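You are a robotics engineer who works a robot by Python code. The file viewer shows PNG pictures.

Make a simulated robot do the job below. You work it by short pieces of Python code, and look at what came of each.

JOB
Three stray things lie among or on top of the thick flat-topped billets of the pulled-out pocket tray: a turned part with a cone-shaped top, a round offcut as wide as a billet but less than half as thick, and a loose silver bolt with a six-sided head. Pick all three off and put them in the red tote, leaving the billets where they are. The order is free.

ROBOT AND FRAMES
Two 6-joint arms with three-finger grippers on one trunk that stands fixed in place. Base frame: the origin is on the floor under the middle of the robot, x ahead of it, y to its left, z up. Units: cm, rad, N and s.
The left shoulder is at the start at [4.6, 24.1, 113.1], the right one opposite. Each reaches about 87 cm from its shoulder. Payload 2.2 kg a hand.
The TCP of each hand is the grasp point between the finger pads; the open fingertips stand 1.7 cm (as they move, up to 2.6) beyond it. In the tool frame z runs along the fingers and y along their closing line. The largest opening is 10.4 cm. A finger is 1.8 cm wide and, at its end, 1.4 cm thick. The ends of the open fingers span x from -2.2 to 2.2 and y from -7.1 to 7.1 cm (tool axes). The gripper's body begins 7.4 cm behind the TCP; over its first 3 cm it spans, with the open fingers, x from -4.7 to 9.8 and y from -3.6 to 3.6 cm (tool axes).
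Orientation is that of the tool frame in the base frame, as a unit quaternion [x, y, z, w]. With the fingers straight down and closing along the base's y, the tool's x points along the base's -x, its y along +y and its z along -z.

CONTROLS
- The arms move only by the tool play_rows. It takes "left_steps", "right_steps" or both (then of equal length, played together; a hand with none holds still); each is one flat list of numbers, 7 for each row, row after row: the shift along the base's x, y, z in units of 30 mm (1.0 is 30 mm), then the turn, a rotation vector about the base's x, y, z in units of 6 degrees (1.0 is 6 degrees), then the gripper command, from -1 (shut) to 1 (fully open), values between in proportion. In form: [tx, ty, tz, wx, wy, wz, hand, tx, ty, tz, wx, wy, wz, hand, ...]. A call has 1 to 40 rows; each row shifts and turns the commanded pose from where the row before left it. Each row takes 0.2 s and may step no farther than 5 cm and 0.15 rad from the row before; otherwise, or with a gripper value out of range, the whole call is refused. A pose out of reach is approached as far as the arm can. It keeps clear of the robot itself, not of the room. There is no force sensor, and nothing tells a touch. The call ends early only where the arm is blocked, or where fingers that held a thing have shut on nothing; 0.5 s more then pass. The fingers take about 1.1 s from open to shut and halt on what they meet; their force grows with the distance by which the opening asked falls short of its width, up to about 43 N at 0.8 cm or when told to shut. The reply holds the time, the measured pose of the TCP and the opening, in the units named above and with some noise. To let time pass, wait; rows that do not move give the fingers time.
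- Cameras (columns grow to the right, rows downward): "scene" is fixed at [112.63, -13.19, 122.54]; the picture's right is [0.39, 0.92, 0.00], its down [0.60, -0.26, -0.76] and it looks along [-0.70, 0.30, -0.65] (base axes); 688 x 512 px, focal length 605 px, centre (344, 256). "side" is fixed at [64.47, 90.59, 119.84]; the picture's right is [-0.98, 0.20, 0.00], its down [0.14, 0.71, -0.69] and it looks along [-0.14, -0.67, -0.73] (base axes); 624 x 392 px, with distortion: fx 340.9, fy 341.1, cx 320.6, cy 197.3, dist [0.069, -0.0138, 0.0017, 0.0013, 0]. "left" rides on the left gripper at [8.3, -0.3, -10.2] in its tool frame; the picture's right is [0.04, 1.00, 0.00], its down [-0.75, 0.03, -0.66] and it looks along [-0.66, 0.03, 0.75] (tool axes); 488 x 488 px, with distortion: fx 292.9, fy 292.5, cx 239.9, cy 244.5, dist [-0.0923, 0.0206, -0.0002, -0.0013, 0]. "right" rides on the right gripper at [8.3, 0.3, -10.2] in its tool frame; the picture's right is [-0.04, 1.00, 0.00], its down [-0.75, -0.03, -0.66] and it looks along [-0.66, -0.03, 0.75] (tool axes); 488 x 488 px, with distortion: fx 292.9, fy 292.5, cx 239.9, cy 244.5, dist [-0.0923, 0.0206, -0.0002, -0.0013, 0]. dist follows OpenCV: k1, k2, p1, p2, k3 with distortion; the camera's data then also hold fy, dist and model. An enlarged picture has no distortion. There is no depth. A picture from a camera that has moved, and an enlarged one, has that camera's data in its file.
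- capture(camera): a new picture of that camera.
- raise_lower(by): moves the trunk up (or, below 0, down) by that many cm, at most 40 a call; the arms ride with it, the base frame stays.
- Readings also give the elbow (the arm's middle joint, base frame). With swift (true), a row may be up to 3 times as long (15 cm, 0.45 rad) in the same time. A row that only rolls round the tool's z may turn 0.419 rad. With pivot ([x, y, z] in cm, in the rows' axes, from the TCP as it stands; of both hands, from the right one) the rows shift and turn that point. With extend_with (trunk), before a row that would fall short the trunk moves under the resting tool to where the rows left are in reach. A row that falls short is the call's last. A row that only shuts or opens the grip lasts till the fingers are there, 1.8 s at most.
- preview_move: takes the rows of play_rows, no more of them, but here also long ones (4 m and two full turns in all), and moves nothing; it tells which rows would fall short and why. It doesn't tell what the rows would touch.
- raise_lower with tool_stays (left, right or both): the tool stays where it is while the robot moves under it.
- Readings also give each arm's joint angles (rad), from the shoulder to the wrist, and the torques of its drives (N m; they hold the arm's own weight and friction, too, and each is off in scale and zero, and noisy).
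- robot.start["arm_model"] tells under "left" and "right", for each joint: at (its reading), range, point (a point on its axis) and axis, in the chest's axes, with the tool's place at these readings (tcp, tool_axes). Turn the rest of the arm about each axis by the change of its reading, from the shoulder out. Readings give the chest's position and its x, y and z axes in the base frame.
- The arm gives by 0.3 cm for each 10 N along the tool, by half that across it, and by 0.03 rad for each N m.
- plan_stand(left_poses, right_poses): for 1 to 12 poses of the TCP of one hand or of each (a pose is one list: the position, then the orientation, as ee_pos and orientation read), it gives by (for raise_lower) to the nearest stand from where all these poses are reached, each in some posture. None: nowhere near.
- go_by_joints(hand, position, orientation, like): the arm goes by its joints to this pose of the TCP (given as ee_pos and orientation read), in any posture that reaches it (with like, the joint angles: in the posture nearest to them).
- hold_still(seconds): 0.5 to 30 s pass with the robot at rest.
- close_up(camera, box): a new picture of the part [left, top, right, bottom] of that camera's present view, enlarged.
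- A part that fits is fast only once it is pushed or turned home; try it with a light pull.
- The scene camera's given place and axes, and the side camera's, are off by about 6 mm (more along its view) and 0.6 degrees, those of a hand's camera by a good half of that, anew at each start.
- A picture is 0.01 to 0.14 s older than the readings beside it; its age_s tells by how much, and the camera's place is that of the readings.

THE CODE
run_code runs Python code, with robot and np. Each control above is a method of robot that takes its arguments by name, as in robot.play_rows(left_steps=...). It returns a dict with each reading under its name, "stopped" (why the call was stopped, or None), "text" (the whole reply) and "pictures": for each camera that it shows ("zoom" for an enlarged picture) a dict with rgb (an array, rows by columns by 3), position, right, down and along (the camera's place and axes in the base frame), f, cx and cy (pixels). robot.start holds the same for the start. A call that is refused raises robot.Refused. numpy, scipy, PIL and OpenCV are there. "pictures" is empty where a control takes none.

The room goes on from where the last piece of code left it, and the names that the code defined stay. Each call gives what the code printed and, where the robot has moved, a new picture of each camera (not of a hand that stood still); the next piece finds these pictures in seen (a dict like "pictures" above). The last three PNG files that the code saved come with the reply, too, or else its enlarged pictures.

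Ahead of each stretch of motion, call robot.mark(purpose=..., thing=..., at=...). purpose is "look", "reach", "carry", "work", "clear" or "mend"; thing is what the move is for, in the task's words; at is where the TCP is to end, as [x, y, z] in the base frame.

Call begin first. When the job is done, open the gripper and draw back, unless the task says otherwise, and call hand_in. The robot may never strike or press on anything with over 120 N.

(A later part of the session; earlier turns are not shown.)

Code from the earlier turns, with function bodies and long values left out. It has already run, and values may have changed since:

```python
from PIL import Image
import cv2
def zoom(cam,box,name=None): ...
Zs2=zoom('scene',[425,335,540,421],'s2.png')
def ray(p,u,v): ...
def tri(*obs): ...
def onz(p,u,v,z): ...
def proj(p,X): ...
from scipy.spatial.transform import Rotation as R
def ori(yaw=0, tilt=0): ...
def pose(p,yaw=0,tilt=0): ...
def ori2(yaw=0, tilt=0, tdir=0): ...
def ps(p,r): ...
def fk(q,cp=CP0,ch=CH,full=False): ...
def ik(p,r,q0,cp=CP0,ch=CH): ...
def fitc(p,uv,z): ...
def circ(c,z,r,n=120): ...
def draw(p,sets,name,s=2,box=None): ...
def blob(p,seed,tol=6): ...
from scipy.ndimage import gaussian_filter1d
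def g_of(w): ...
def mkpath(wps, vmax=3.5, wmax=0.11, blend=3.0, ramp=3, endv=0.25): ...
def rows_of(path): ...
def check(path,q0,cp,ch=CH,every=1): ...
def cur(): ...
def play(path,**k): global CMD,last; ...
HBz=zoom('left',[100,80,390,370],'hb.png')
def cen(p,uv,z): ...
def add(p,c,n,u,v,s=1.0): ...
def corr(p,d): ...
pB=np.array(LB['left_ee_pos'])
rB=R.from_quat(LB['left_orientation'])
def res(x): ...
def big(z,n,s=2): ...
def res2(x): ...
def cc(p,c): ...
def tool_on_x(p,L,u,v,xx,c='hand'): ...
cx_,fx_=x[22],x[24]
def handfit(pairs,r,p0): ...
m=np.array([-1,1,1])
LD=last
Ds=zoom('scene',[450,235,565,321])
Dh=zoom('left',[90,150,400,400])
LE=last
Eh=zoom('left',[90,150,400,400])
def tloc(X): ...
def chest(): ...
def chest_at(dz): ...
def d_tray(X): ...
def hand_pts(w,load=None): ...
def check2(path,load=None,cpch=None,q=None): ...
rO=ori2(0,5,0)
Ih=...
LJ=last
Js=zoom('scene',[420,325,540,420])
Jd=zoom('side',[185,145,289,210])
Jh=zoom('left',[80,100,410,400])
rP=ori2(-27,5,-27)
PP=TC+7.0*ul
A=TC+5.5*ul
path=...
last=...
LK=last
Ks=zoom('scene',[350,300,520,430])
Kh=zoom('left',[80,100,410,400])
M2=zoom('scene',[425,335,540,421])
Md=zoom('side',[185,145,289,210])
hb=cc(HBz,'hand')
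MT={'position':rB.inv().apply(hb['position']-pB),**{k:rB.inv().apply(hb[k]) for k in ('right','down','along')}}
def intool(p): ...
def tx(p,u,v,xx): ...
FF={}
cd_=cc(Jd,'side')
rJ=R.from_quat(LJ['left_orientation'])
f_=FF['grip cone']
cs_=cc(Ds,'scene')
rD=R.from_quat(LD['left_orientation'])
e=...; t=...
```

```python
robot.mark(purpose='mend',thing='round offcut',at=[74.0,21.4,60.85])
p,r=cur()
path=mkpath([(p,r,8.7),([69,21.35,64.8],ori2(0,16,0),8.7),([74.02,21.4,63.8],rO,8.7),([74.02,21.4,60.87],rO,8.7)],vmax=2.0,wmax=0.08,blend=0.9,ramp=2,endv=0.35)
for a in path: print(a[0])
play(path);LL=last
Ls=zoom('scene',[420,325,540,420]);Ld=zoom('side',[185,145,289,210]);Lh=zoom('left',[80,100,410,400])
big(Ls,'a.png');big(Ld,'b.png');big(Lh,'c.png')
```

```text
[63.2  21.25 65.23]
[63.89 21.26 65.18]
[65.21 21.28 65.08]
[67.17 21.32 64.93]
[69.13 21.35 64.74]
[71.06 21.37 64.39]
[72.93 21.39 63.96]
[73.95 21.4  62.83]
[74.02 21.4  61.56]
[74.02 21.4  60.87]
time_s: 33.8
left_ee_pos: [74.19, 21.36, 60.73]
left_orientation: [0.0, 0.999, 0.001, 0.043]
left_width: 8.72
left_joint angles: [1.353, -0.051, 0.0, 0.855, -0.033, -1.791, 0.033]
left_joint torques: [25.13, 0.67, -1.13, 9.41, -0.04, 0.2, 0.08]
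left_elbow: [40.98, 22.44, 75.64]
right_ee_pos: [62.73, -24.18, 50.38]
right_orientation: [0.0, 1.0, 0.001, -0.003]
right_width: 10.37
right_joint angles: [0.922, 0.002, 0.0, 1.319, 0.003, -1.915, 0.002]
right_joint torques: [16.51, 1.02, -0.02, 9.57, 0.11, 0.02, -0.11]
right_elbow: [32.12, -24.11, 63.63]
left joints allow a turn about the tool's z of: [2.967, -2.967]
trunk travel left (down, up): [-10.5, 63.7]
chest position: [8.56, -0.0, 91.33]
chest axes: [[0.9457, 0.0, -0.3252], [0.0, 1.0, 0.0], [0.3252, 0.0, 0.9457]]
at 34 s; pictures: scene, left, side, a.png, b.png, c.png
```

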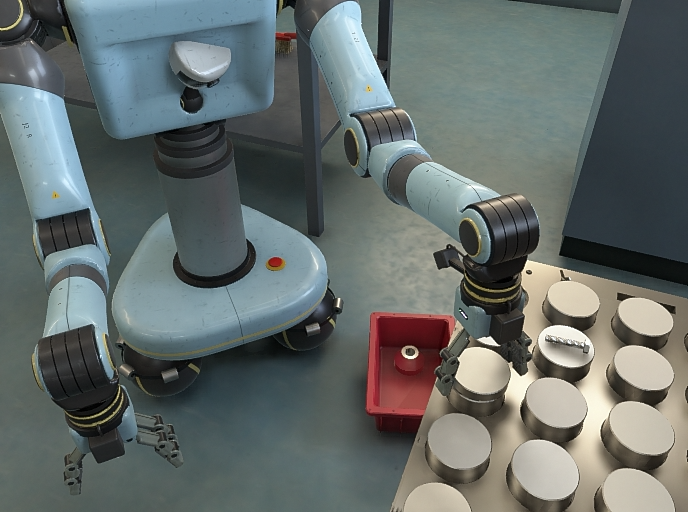

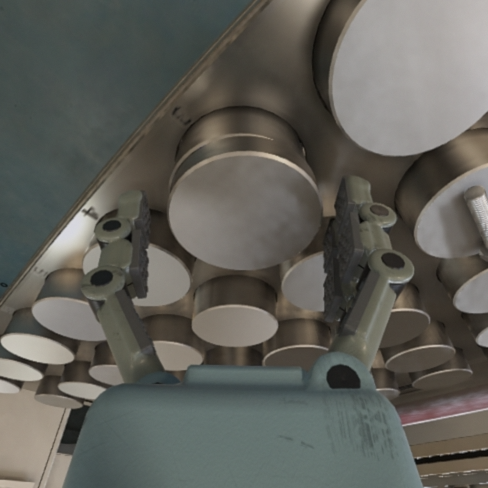

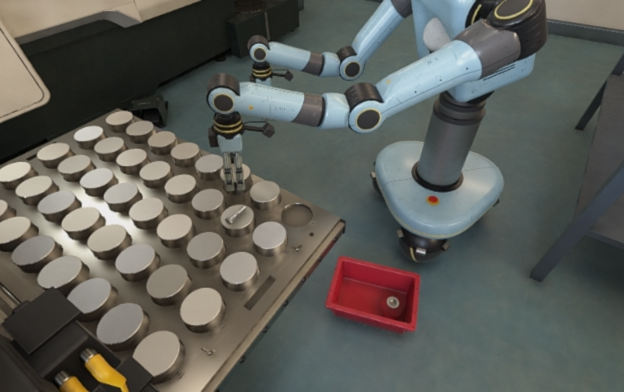

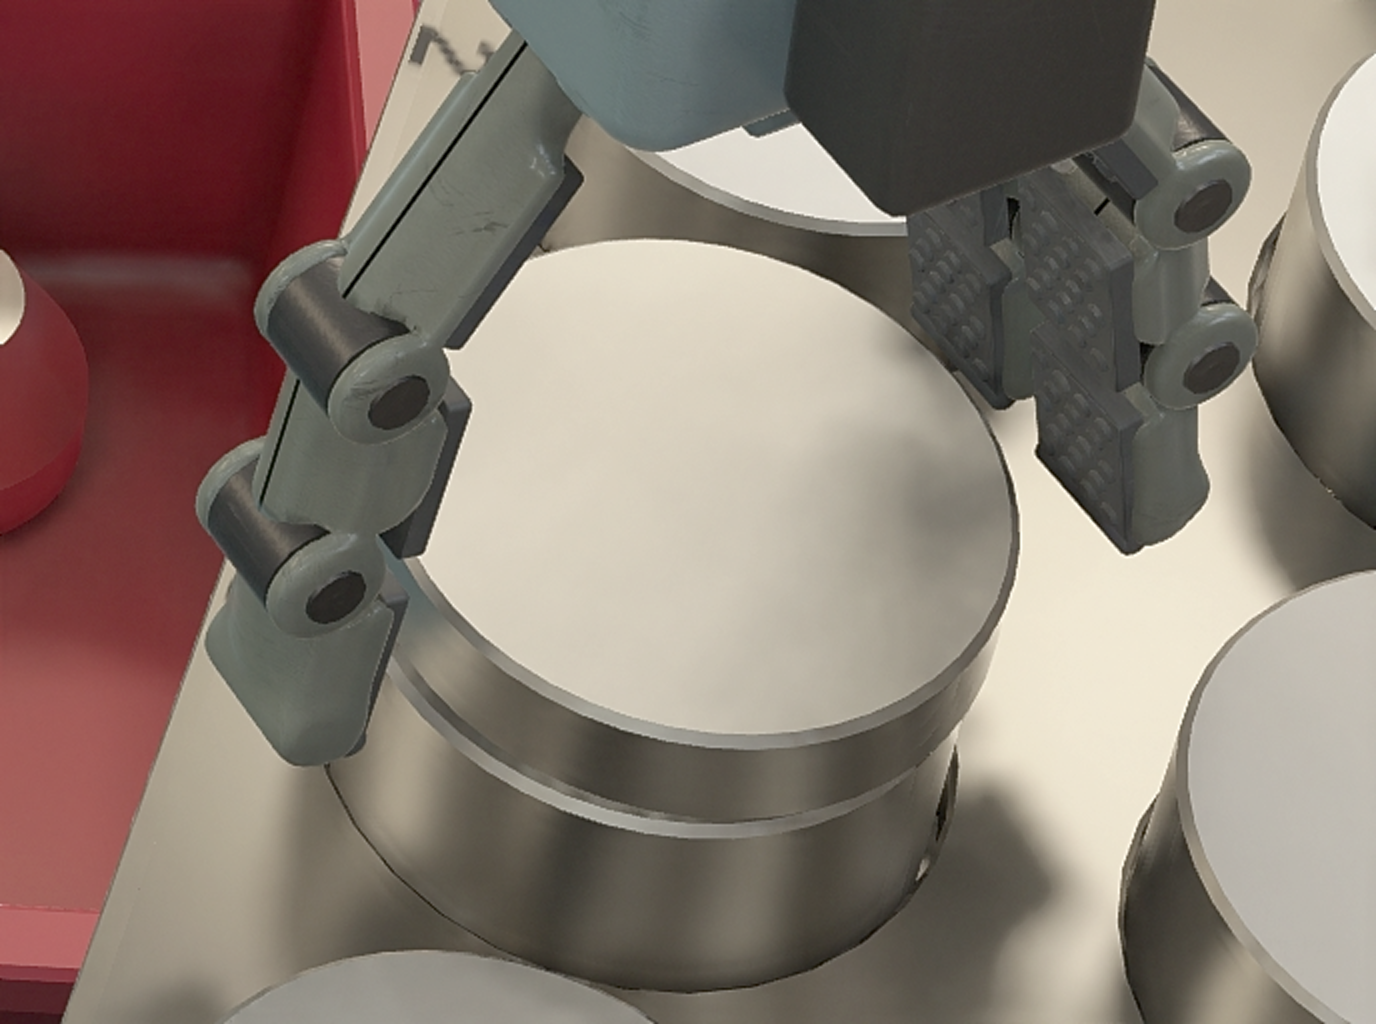

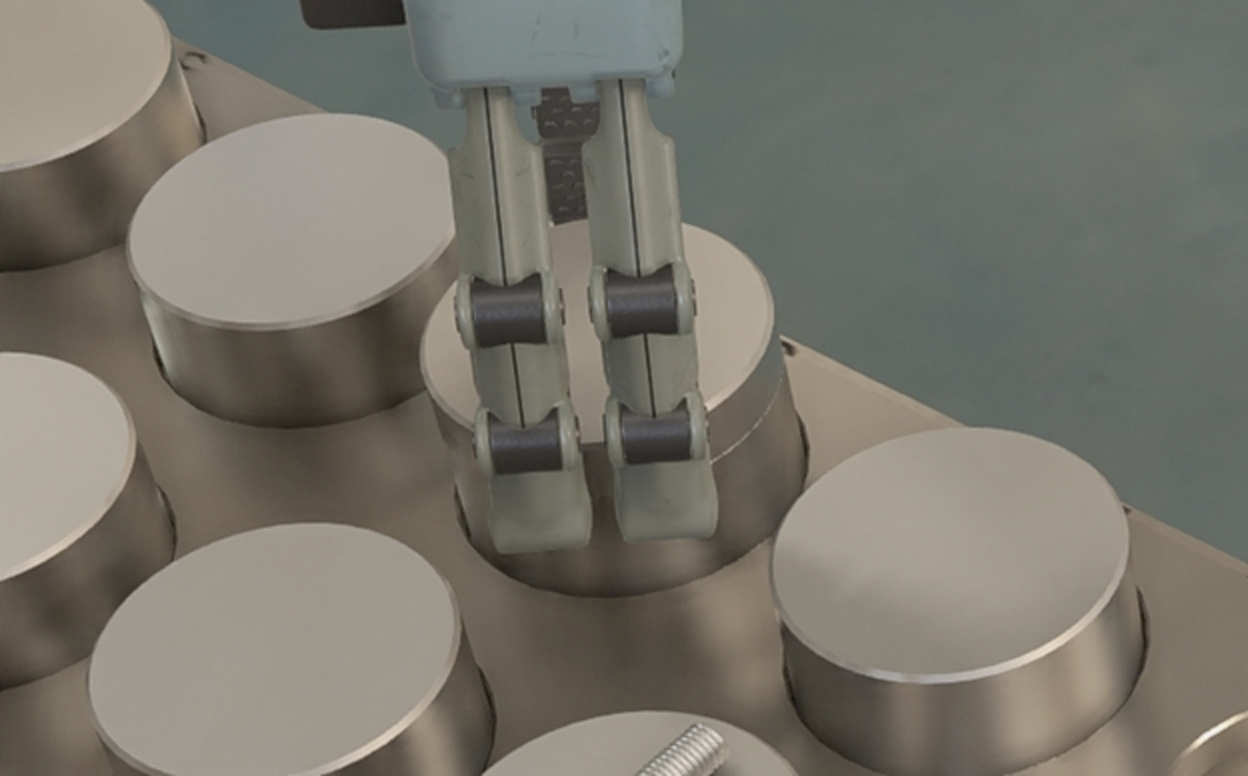

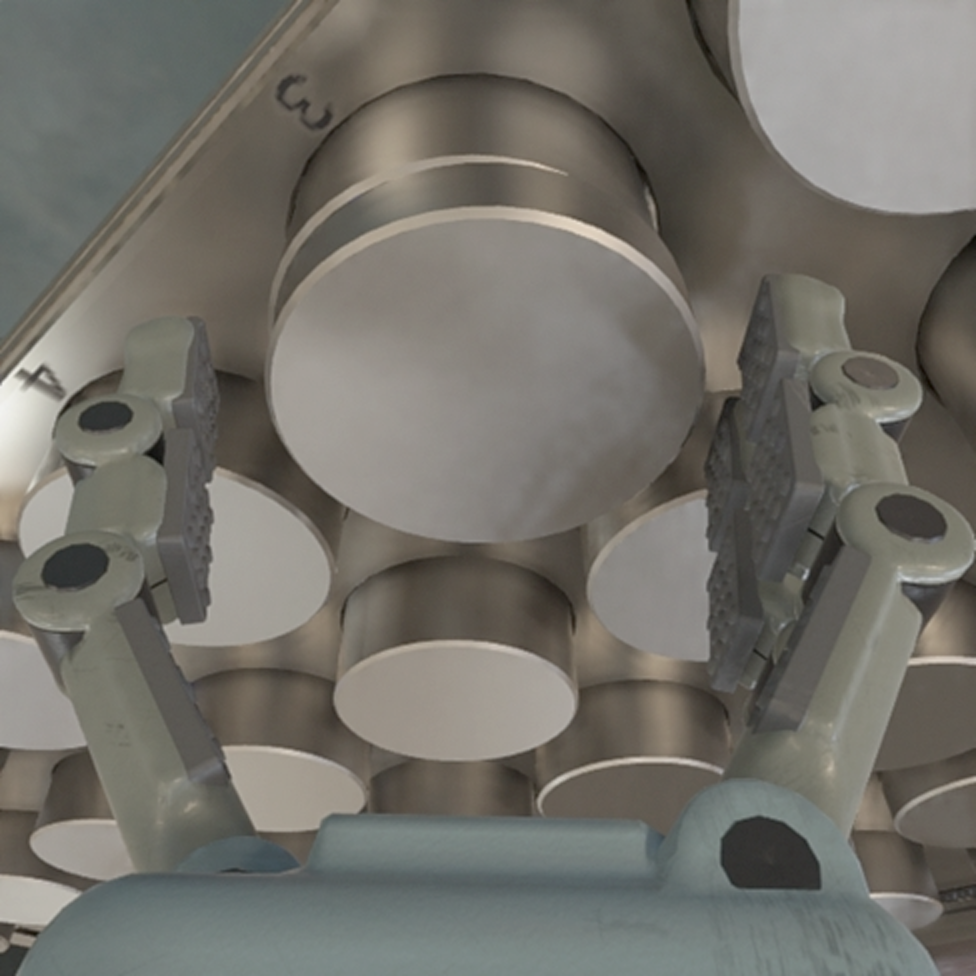

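```python
f_=FF['8.74'];cs_=cc(Ls,'scene');cd_=cc(Ld,'side');rL=R.from_quat(LL['left_orientation'])
t,e=handfit([(cs_,f_[0]*m,335/2,597/2),(cs_,f_[1]*m,398/2,402/2),(cs_,f_[2]*m,1211/2,367/2),(cs_,f_[3]*m,1203/2,206/2),(cs_,f_[4]*m,1126/2,554/2),
 (cd_,f_[3]*m,456/2,313/2),(cd_,f_[3],695/2,298/2),(cd_,f_[2]*m,474/2,441/2),(cd_,f_[2],708/2,427/2)],rL,LL['left_ee_pos']);print(t,e)
d=np.array([74.05,21.40,60.78])-t;print(d)
if np.abs(d).max()<0.4:
    robot.mark(purpose='mend',thing='round offcut',at=[74.05,21.4,61.5])
    last=robot.play_rows(left_steps=[float(v) for v in d/3]+[0,0,0,-1]+[0,0,0,0,0,0,-1]*2);print(last['text'])
    N0s=zoom('scene',[420,325,540,420]);N0h=zoom('left',[80,100,410,400]);LM=last
    last=robot.play_rows(left_steps=sum([[0,0,dz/3,0,0,0,-1] for dz in (0.1,0.18,0.22,0.2)],[]));print(last['text'])
    N1s=zoom('scene',[420,325,540,420]);N1h=zoom('left',[80,100,410,400]);LN=last
    Image.fromarray(np.hstack([N0s['rgb'],N1s['rgb']])).save('a.png');Image.fromarray(np.hstack([N0h['rgb'],N1h['rgb']])).save('b.png')
```

```text
[74.17 21.31 60.7 ] [ 0.58  0.89  1.   -0.34  0.12  0.88 -0.67 -0.1   0.97  0.54  1.01 -0.51  1.17 -0.9   0.7  -0.14  0.88 -1.58]
[-0.12  0.09  0.08]
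time_s: 35.2
left_ee_pos: [73.86, 21.28, 60.96]
left_orientation: [0.001, 0.999, 0.001, 0.043]
left_width: 7.34
left_joint angles: [1.344, -0.049, 0.0, 0.876, -0.031, -1.803, 0.03]
left_joint torques: [25.89, 0.71, -1.13, 9.0, -0.12, 0.2, 0.09]
left_elbow: [41.28, 22.44, 75.11]
right_ee_pos: [62.73, -24.18, 50.37]
right_orientation: [0.0, 1.0, 0.001, -0.003]
right_width: 10.37
right_joint angles: [0.922, 0.002, 0.0, 1.319, 0.003, -1.915, 0.002]
right_joint torques: [15.28, 0.37, -0.05, 9.42, 0.13, 0.13, -0.09]
right_elbow: [32.12, -24.11, 63.63]
left joints allow a turn about the tool's z of: [2.967, -2.967]
trunk travel left (down, up): [-10.5, 63.7]
chest position: [8.57, -0.0, 91.33]
chest axes: [[0.9456, 0.0, -0.3253], [0.0, 1.0, 0.0], [0.3253, 0.0, 0.9456]]
time_s: 36.5
left_ee_pos: [73.79, 21.38, 61.69]
left_orientation: [0.0, 0.999, 0.001, 0.043]
left_width: 7.34
left_joint angles: [1.347, -0.049, 0.0, 0.894, -0.033, -1.824, 0.031]
left_joint torques: [26.42, -0.02, -0.83, 9.93, -0.16, 0.24, 0.07]
left_elbow: [41.15, 22.35, 75.24]
right_ee_pos: [62.74, -24.18, 50.36]
right_orientation: [0.0, 1.0, 0.001, -0.003]
right_width: 10.37
right_joint angles: [0.922, 0.002, 0.0, 1.319, 0.003, -1.915, 0.002]
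right_joint torques: [15.64, 0.89, -0.02, 9.17, 0.13, 0.05, -0.13]
right_elbow: [32.12, -24.11, 63.63]
left joints allow a turn about the tool's z of: [2.967, -2.967]
trunk travel left (down, up): [-10.5, 63.7]
chest position: [8.58, -0.0, 91.33]
chest axes: [[0.9456, 0.0, -0.3254], [0.0, 1.0, 0.0], [0.3254, 0.0, 0.9456]]
at 36 s; pictures: scene, left, side, a.png, b.png
```

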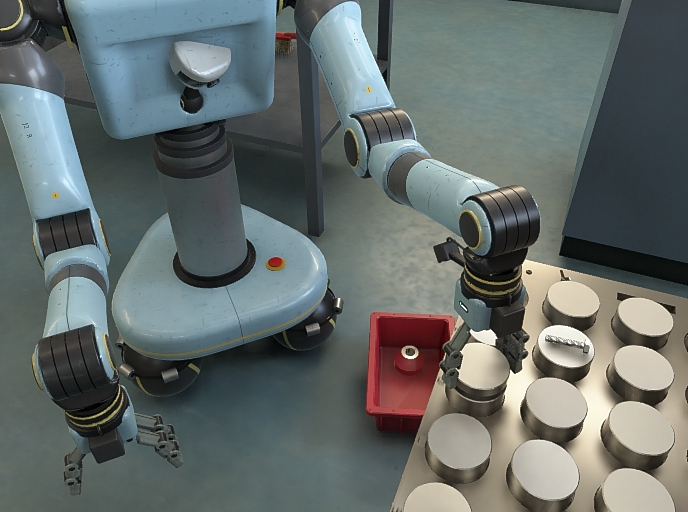

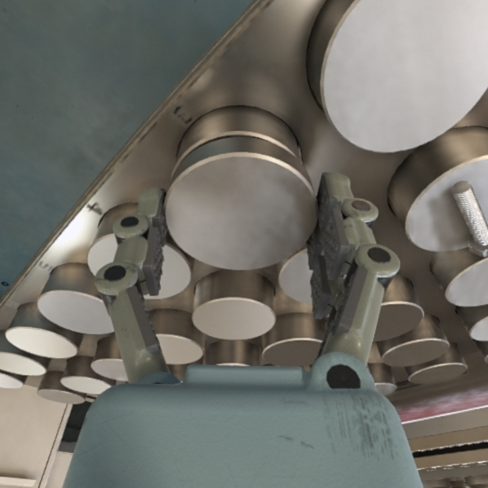

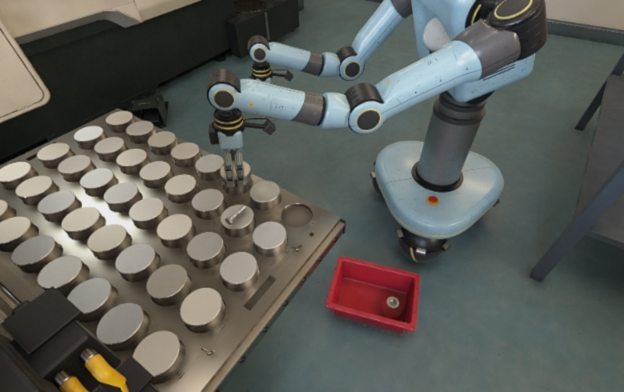

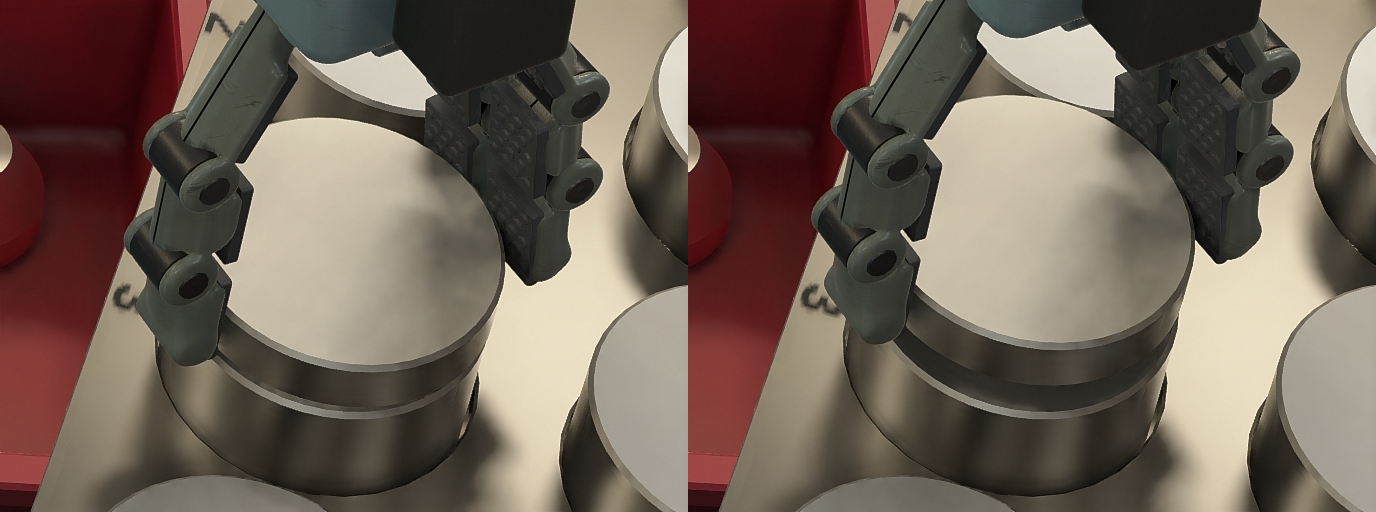

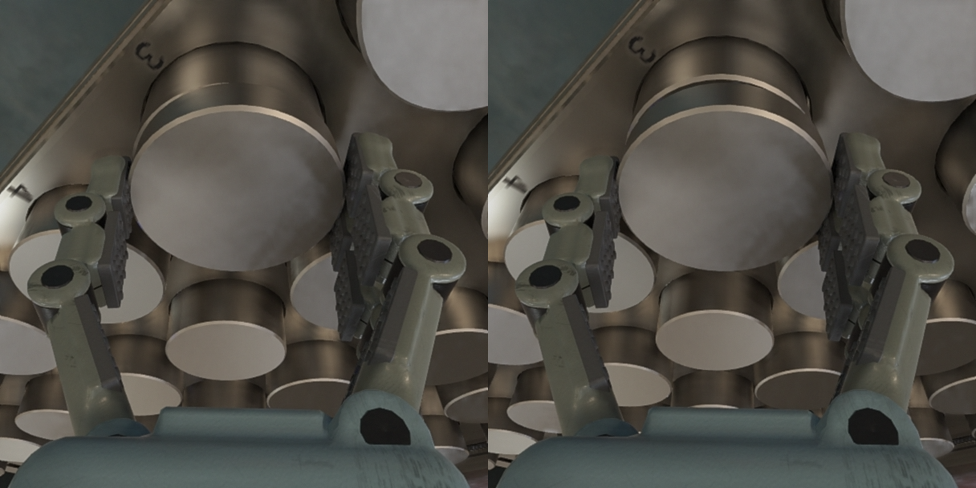

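```python
def rimrow(z):
    g=cv2.cvtColor(z['rgb'],cv2.COLOR_RGB2GRAY).astype(float)[:,228:248].mean(1);d=np.gradient(gaussian_filter1d(g,0.8));o=[]
    for a,b,s in ((95,120,1),(255,285,-1)):
        k=a+np.argmax(s*d[a:b]) if s>0 else a+np.argmax(np.abs(d[a:b]));y=np.abs(d[k-1:k+2]);o.append(round(k+0.5*(y[0]-y[2])/(y[0]-2*y[1]+y[2]),2))
    return o
print(rimrow(Jh),rimrow(N0h),rimrow(N1h))
robot.mark(purpose='carry',thing='round offcut',at=[float(v) for v in PP])
p,r=cur()
play(mkpath([(p,r,0),(p+[0,0,2.6],r,0)],vmax=0.8,ramp=2,endv=0.3))
N2s=zoom('scene',[420,315,540,410]);N2h=zoom('left',[80,100,410,400]);print(rimrow(N2h))
Image.fromarray(np.hstack([N1h['rgb'],N2h['rgb']])).save('b.png');big(N2s,'a.png')
```

```text
[np.float64(104.98), np.float64(269.4)] [np.float64(104.41), np.float64(270.79)] [np.float64(104.41), np.float64(270.71)]
time_s: 37.9
left_ee_pos: [73.95, 21.38, 64.4]
left_orientation: [0.001, 0.999, 0.001, 0.043]
left_width: 7.34
left_joint angles: [1.384, -0.051, 0.0, 0.906, -0.031, -1.874, 0.031]
left_joint torques: [27.62, 0.11, -1.03, 9.44, -0.08, 0.23, 0.14]
left_elbow: [41.66, 22.58, 76.31]
right_ee_pos: [62.74, -24.18, 50.36]
right_orientation: [0.0, 1.0, 0.001, -0.003]
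right_width: 10.37
right_joint angles: [0.922, 0.002, 0.0, 1.319, 0.003, -1.915, 0.002]
right_joint torques: [15.35, 0.72, 0.0, 9.59, 0.1, 0.08, -0.07]
right_elbow: [32.12, -24.11, 63.63]
left joints allow a turn about the tool's z of: [2.967, -2.967]
trunk travel left (down, up): [-10.5, 63.7]
chest position: [8.57, -0.0, 91.33]
chest axes: [[0.9456, 0.0, -0.3254], [0.0, 1.0, 0.0], [0.3254, 0.0, 0.9456]]
[np.float64(104.48), np.float64(272.56)]
at 38 s; pictures: scene, left, side, b.png, a.png
```

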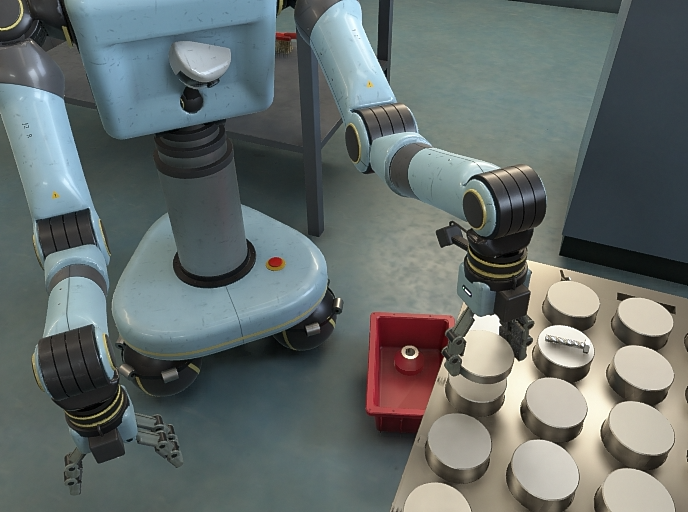

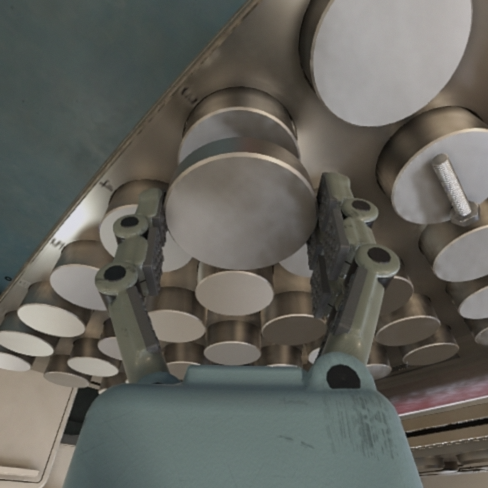

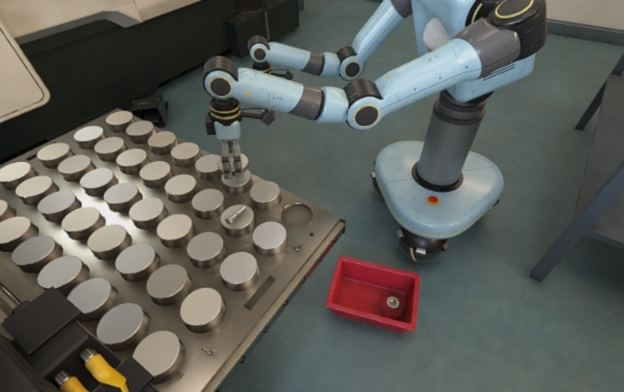

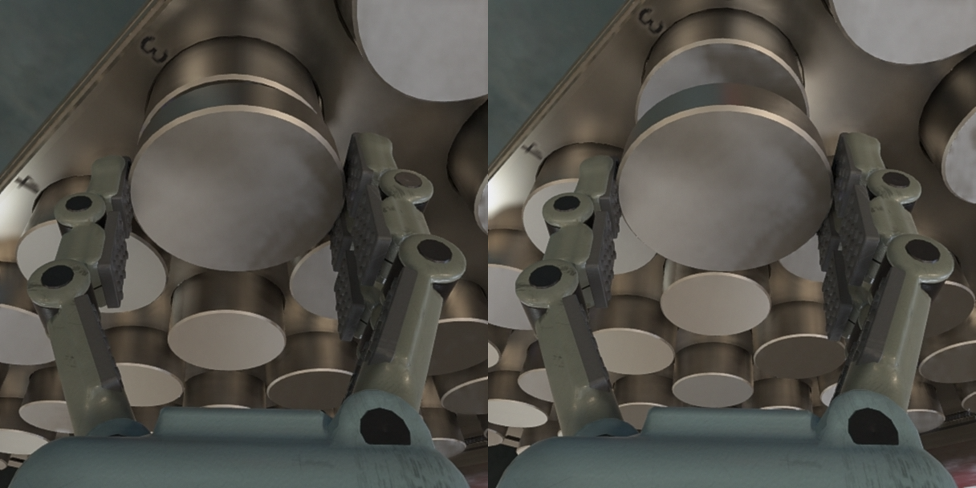

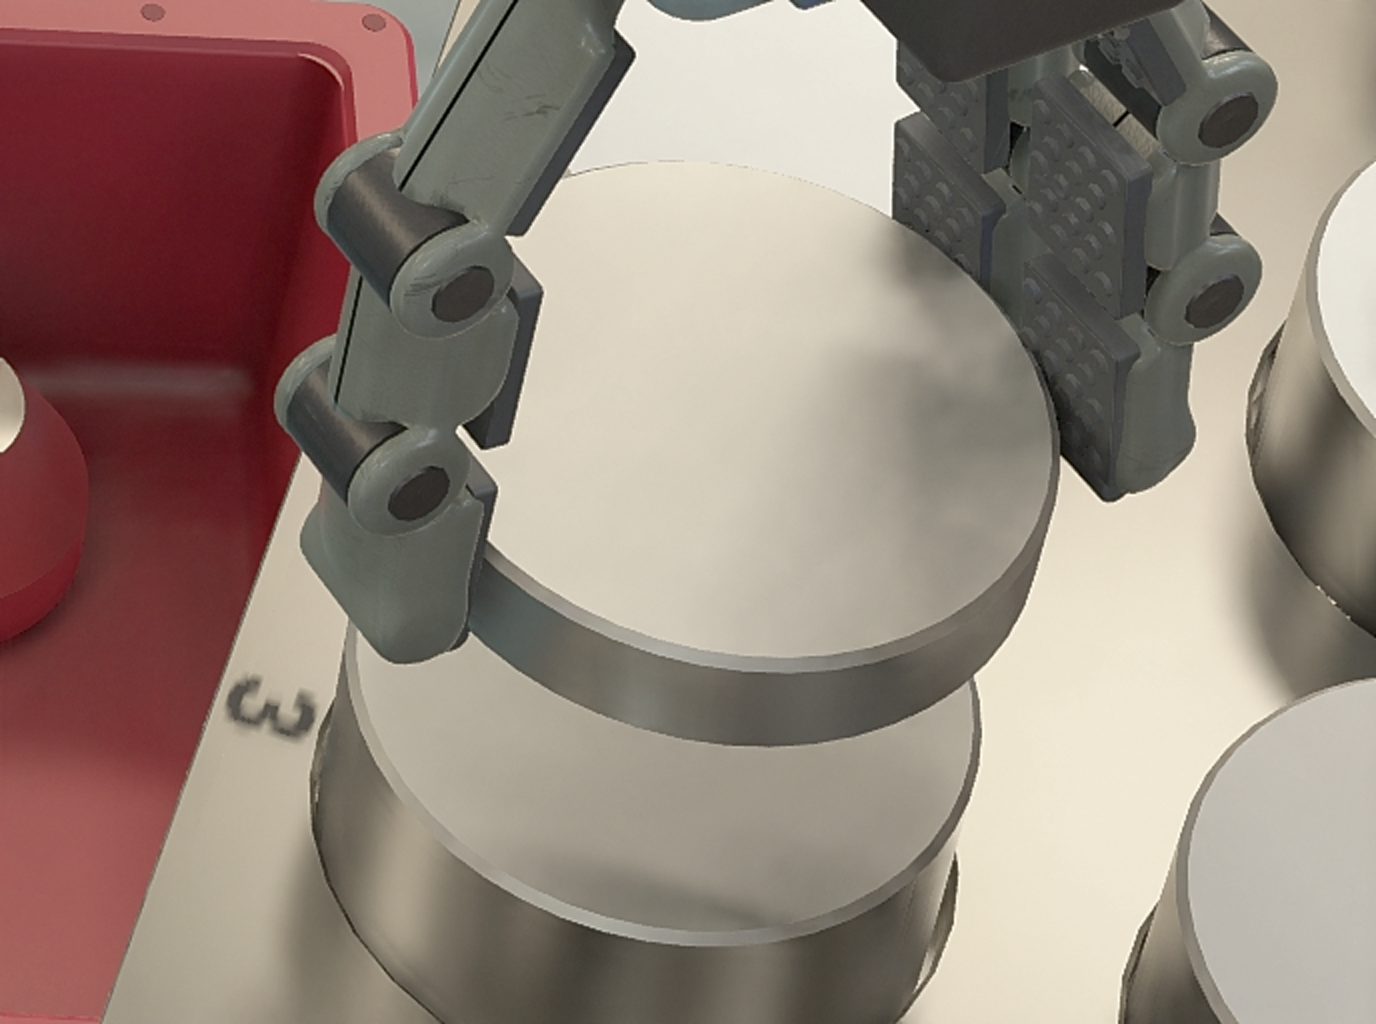

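```python
p,r=cur()
load=[tuple(r.inv().apply(X-p))+(0.0,) for X in circ([74.1,21.4],p[2]-2.5,3.8,13)]
path=mkpath([(p,r,0),([69.5,21.2,65.2],ori2(0,16,0),0),([62,21,64.8],ori2(0,28,0),0),([51,22,61.5],ori2(0,30,0),0),([39,26.5,46],ori2(-6,15,0),0),([A[0],A[1],23],rP,0)],vmax=2.3,wmax=0.06,blend=2.2,ramp=5,endv=0.15)
print(len(path));check2(path[::3],load)
pv=robot.preview_move(left_steps=rows_of(path))['text'];print(pv)
if pv.startswith('every row'):
    robot.mark(purpose='carry',thing='round offcut',at=[float(v) for v in PP])
    play(path)
    if last['stopped'] is None and last['left_width']>7:
        OFF_THERE=False
        N3h=zoom('left',[80,100,410,400]);print(rimrow(N3h))
        last=robot.raise_lower(by=-10);print(last['text'])
    Ks=zoom('scene',[350,300,520,430]);N4h=zoom('left',[80,100,410,400]);big(Ks,'a.png');big(N4h,'c.png');print(rimrow(N4h))
```

```text
38
0 [73.95 21.38 64.4 ] [ 1.38 -0.05  0.    0.91 -0.03 -1.87  0.03] err 0.0 dq 0.0 elb [42. 22. 76.] clear 2.0 17.7
1 [72.66 21.33 64.63] [ 1.29 -0.05  0.    1.1  -0.04 -1.91  0.02] err 0.0 dq 0.19 elb [40. 22. 74.] clear 2.2 16.9
2 [68.99 21.19 65.07] [ 1.09 -0.07  0.    1.48 -0.07 -1.95  0.01] err 0.0 dq 0.38 elb [36. 22. 68.] clear 3.1 16.6
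3 [62.98 21.08 64.75] [ 0.85 -0.11  0.    1.88 -0.12 -1.94 -0.04] err 0.0 dq 0.4 elb [30. 20. 63.] clear 3.3 18.4
4 [56.63 21.49 63.19] [ 0.65 -0.13  0.    2.14 -0.14 -1.94 -0.08] err 0.0 dq 0.26 elb [24. 20. 59.] clear 4.3 20.6
5 [50.72 22.25 60.63] [ 0.45 -0.12  0.    2.31 -0.12 -1.92 -0.09] err 0.0 dq 0.19 elb [18. 20. 57.] clear 5.5 22.1
6 [46.54 23.67 55.74] [ 0.29 -0.02  0.    2.34 -0.02 -1.87 -0.06] err 0.0 dq 0.16 elb [12. 23. 56.] clear 5.7 20.4
7 [42.55 25.17 50.58] [ 0.14  0.07  0.    2.31  0.07 -1.78 -0.02] err 0.0 dq 0.15 elb [ 7. 27. 57.] clear 7.4 17.8
8 [39.4  26.75 45.18] [ 0.03  0.16  0.    2.23  0.14 -1.67 -0.02] err 0.0 dq 0.12 elb [ 3. 30. 57.] clear 8.9 15.0
9 [39.37 28.63 38.89] [ 0.03  0.22  0.    2.03  0.21 -1.51 -0.12] err 0.0 dq 0.2 elb [ 3. 32. 58.] clear 8.7 10.7
10 [39.7  30.55 32.49] [ 0.07  0.24  0.    1.79  0.25 -1.37 -0.27] err 0.0 dq 0.24 elb [ 5. 32. 58.] clear 7.8 7.8
11 [40.01 32.36 26.46] [ 0.15  0.24  0.    1.53  0.28 -1.24 -0.44] err 0.0 dq 0.27 elb [ 8. 32. 57.] clear 5.7 5.7
12 [40.18 33.3  23.32] [ 0.21  0.23  0.    1.37  0.29 -1.17 -0.53] err 0.0 dq 0.16 elb [ 9. 32. 57.] clear 4.7 4.7
every row is in reach
time_s: 45.6
left_ee_pos: [39.95, 33.42, 22.96]
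left_orientation: [0.231, 0.972, -0.011, 0.043]
left_width: 7.34
left_joint angles: [0.211, 0.232, 0.0, 1.354, 0.293, -1.164, -0.536]
left_joint torques: [7.86, 5.03, -0.97, 9.5, -0.02, 0.32, 0.11]
left_elbow: [9.38, 32.2, 57.24]
right_ee_pos: [62.73, -24.17, 50.37]
right_orientation: [0.0, 1.0, 0.001, -0.003]
right_width: 10.37
right_joint angles: [0.922, 0.002, 0.0, 1.319, 0.003, -1.915, 0.002]
right_joint torques: [15.73, 0.3, -0.63, 9.44, 0.08, 0.06, -0.04]
right_elbow: [32.12, -24.11, 63.63]
left joints allow a turn about the tool's z of: [2.443, -3.491]
trunk travel left (down, up): [-10.5, 63.7]
chest position: [8.56, 0.01, 91.33]
chest axes: [[0.9456, 0.0, -0.3252], [0.0, 1.0, -0.0002], [0.3252, 0.0002, 0.9456]]
[np.float64(104.41), np.float64(270.74)]
time_s: 47.4
left_ee_pos: [40.22, 33.31, 13.05]
left_orientation: [0.231, 0.972, -0.012, 0.042]
left_width: 7.34
left_joint angles: [0.264, 0.251, 0.0, 1.457, 0.307, -1.166, -0.513]
left_joint torques: [6.2, 5.08, -0.99, 8.88, 0.04, 0.31, 0.05]
left_elbow: [9.67, 32.43, 47.26]
right_ee_pos: [62.86, -24.12, 40.45]
right_orientation: [0.0, 1.0, 0.0, -0.003]
right_width: 10.37
right_joint angles: [0.976, 0.0, 0.0, 1.499, 0.002, -1.995, 0.002]
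right_joint torques: [13.76, 0.72, -0.24, 9.18, 0.16, 0.1, -0.11]
right_elbow: [32.65, -23.98, 51.58]
trunk travel left (down, up): [-0.5, 73.7]
chest position: [12.13, 0.09, 81.32]
chest axes: [[0.8848, -0.0001, -0.466], [0.0, 1.0, -0.0002], [0.466, 0.0001, 0.8848]]
[np.float64(104.38), np.float64(270.83)]
at 47 s; pictures: scene, right, left, side, a.png, c.png
```

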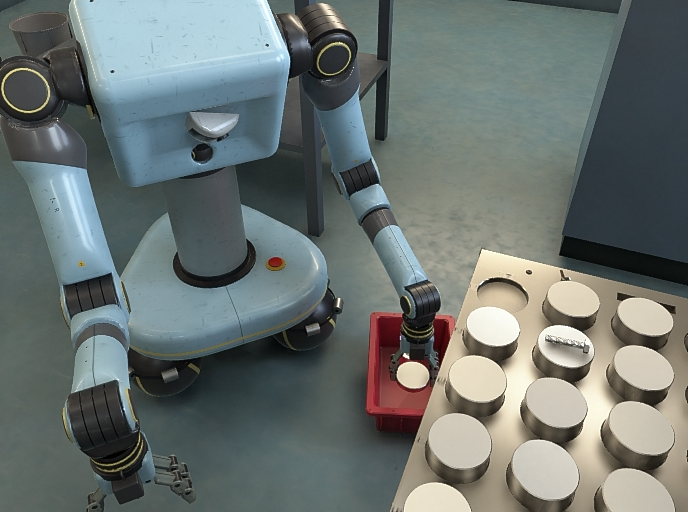

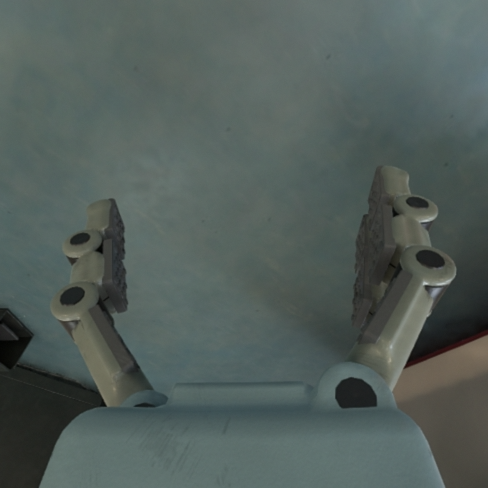

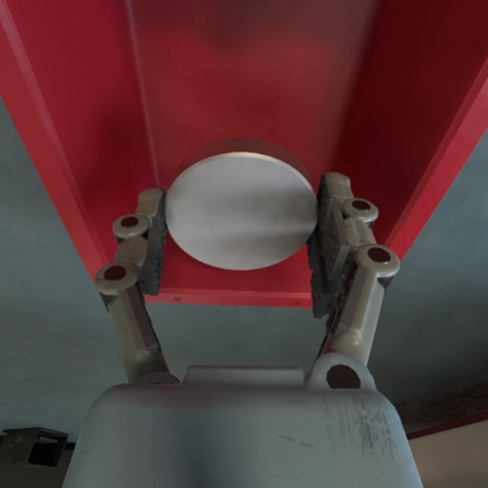

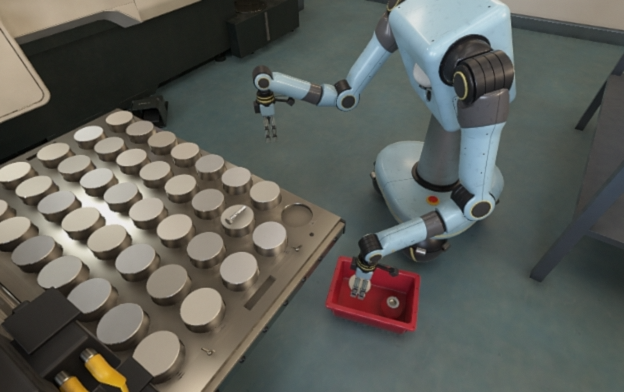

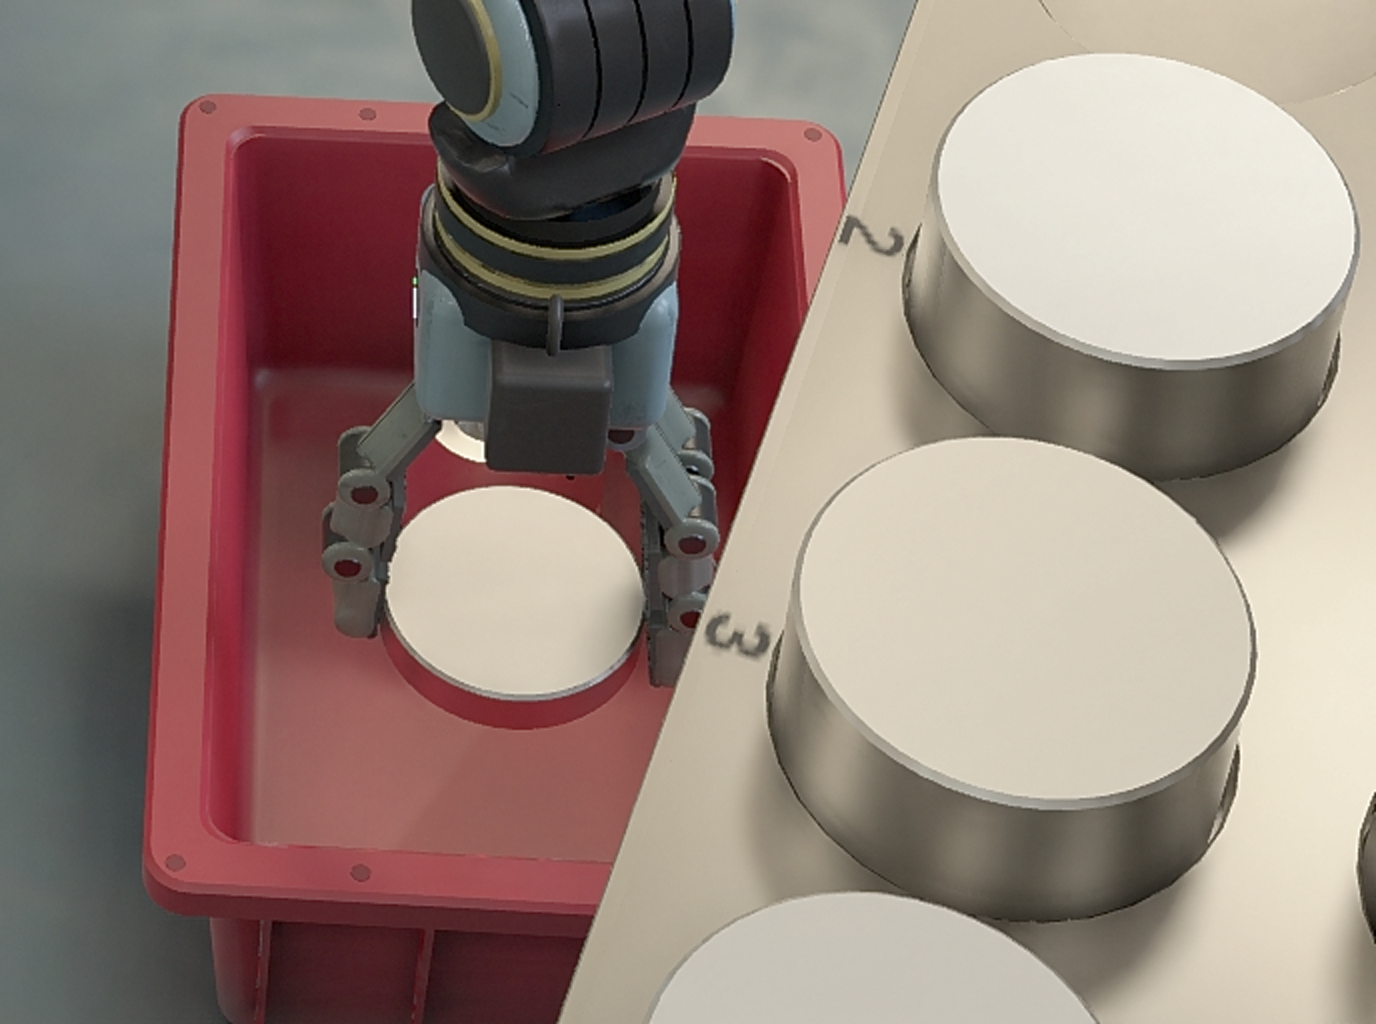

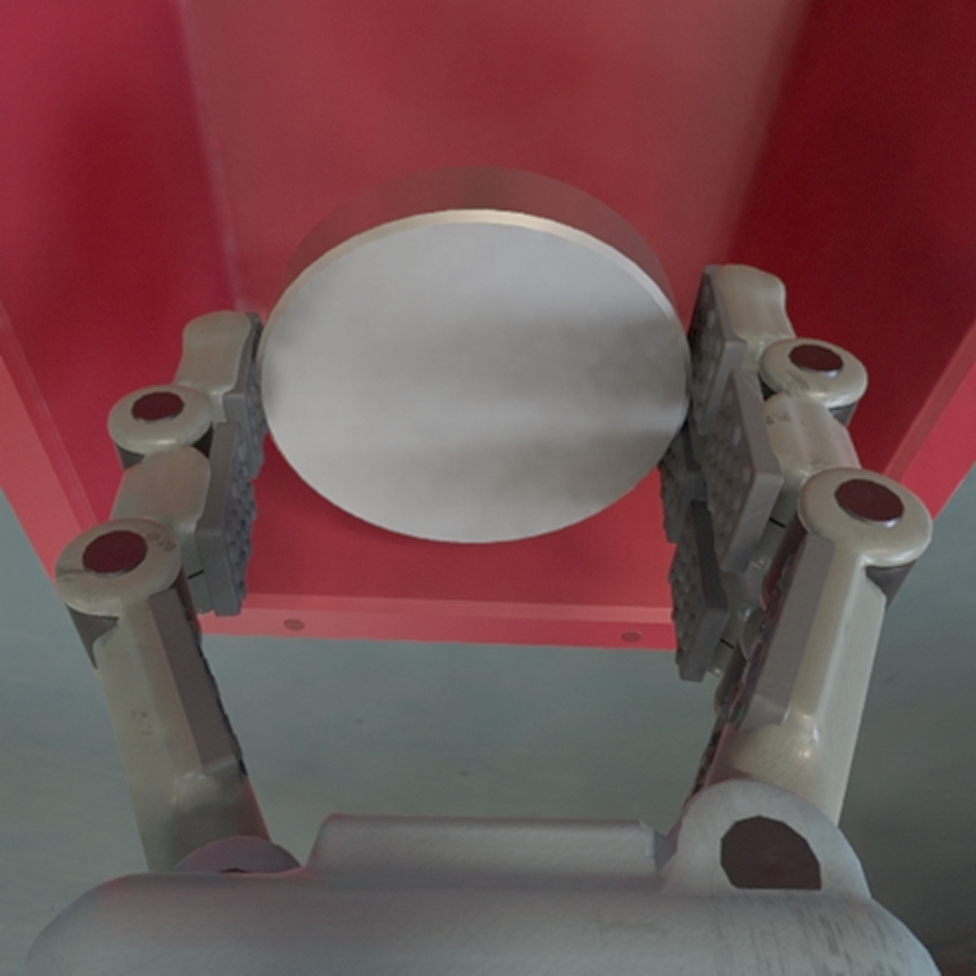

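```python
PP[2]=3.02
robot.mark(purpose='carry',thing='round offcut',at=[float(v) for v in PP])
p,r=cur()
zs=[p[2],12.5,11.3,9.5,7.6,5.9,4.6,3.75,3.27,3.02]
path=[(np.array([np.interp(z,[4.5,p[2]],[PP[0],p[0]]),np.interp(z,[4.5,p[2]],[PP[1],p[1]]),z]),r,0) for z in zs]
print(robot.preview_move(left_steps=rows_of(path))['text'])
play(path)
Os=zoom('scene',[350,335,470,425]);N5h=zoom('left',[80,100,410,400]);big(Os,'a.png');big(N5h,'c.png');print(rimrow(N5h))
```

```text
every row is in reach
time_s: 49.5
left_ee_pos: [41.44, 32.71, 2.97]
left_orientation: [0.231, 0.972, -0.012, 0.042]
left_width: 7.34
left_joint angles: [0.508, 0.168, 0.0, 0.846, 0.29, -0.812, -0.656]
left_joint torques: [8.21, 4.7, -0.9, 7.4, -0.07, 0.27, 0.14]
left_elbow: [17.59, 30.09, 46.76]
right_ee_pos: [62.88, -24.07, 40.34]
right_orientation: [0.0, 1.0, 0.0, -0.003]
right_width: 10.37
right_joint angles: [0.974, 0.0, 0.0, 1.497, 0.002, -1.991, 0.0]
right_joint torques: [14.23, 1.07, -0.64, 9.04, 0.16, 0.05, -0.09]
right_elbow: [32.7, -24.25, 51.29]
left joints allow a turn about the tool's z of: [2.269, -3.665]
trunk travel left (down, up): [-0.5, 73.7]
chest position: [12.14, 0.09, 81.31]
chest axes: [[0.8847, -0.0001, -0.4661], [0.0, 1.0, -0.0001], [0.4661, 0.0001, 0.8847]]
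[np.float64(104.43), np.float64(274.52)]
at 50 s; pictures: scene, left, side, a.png, c.png
```

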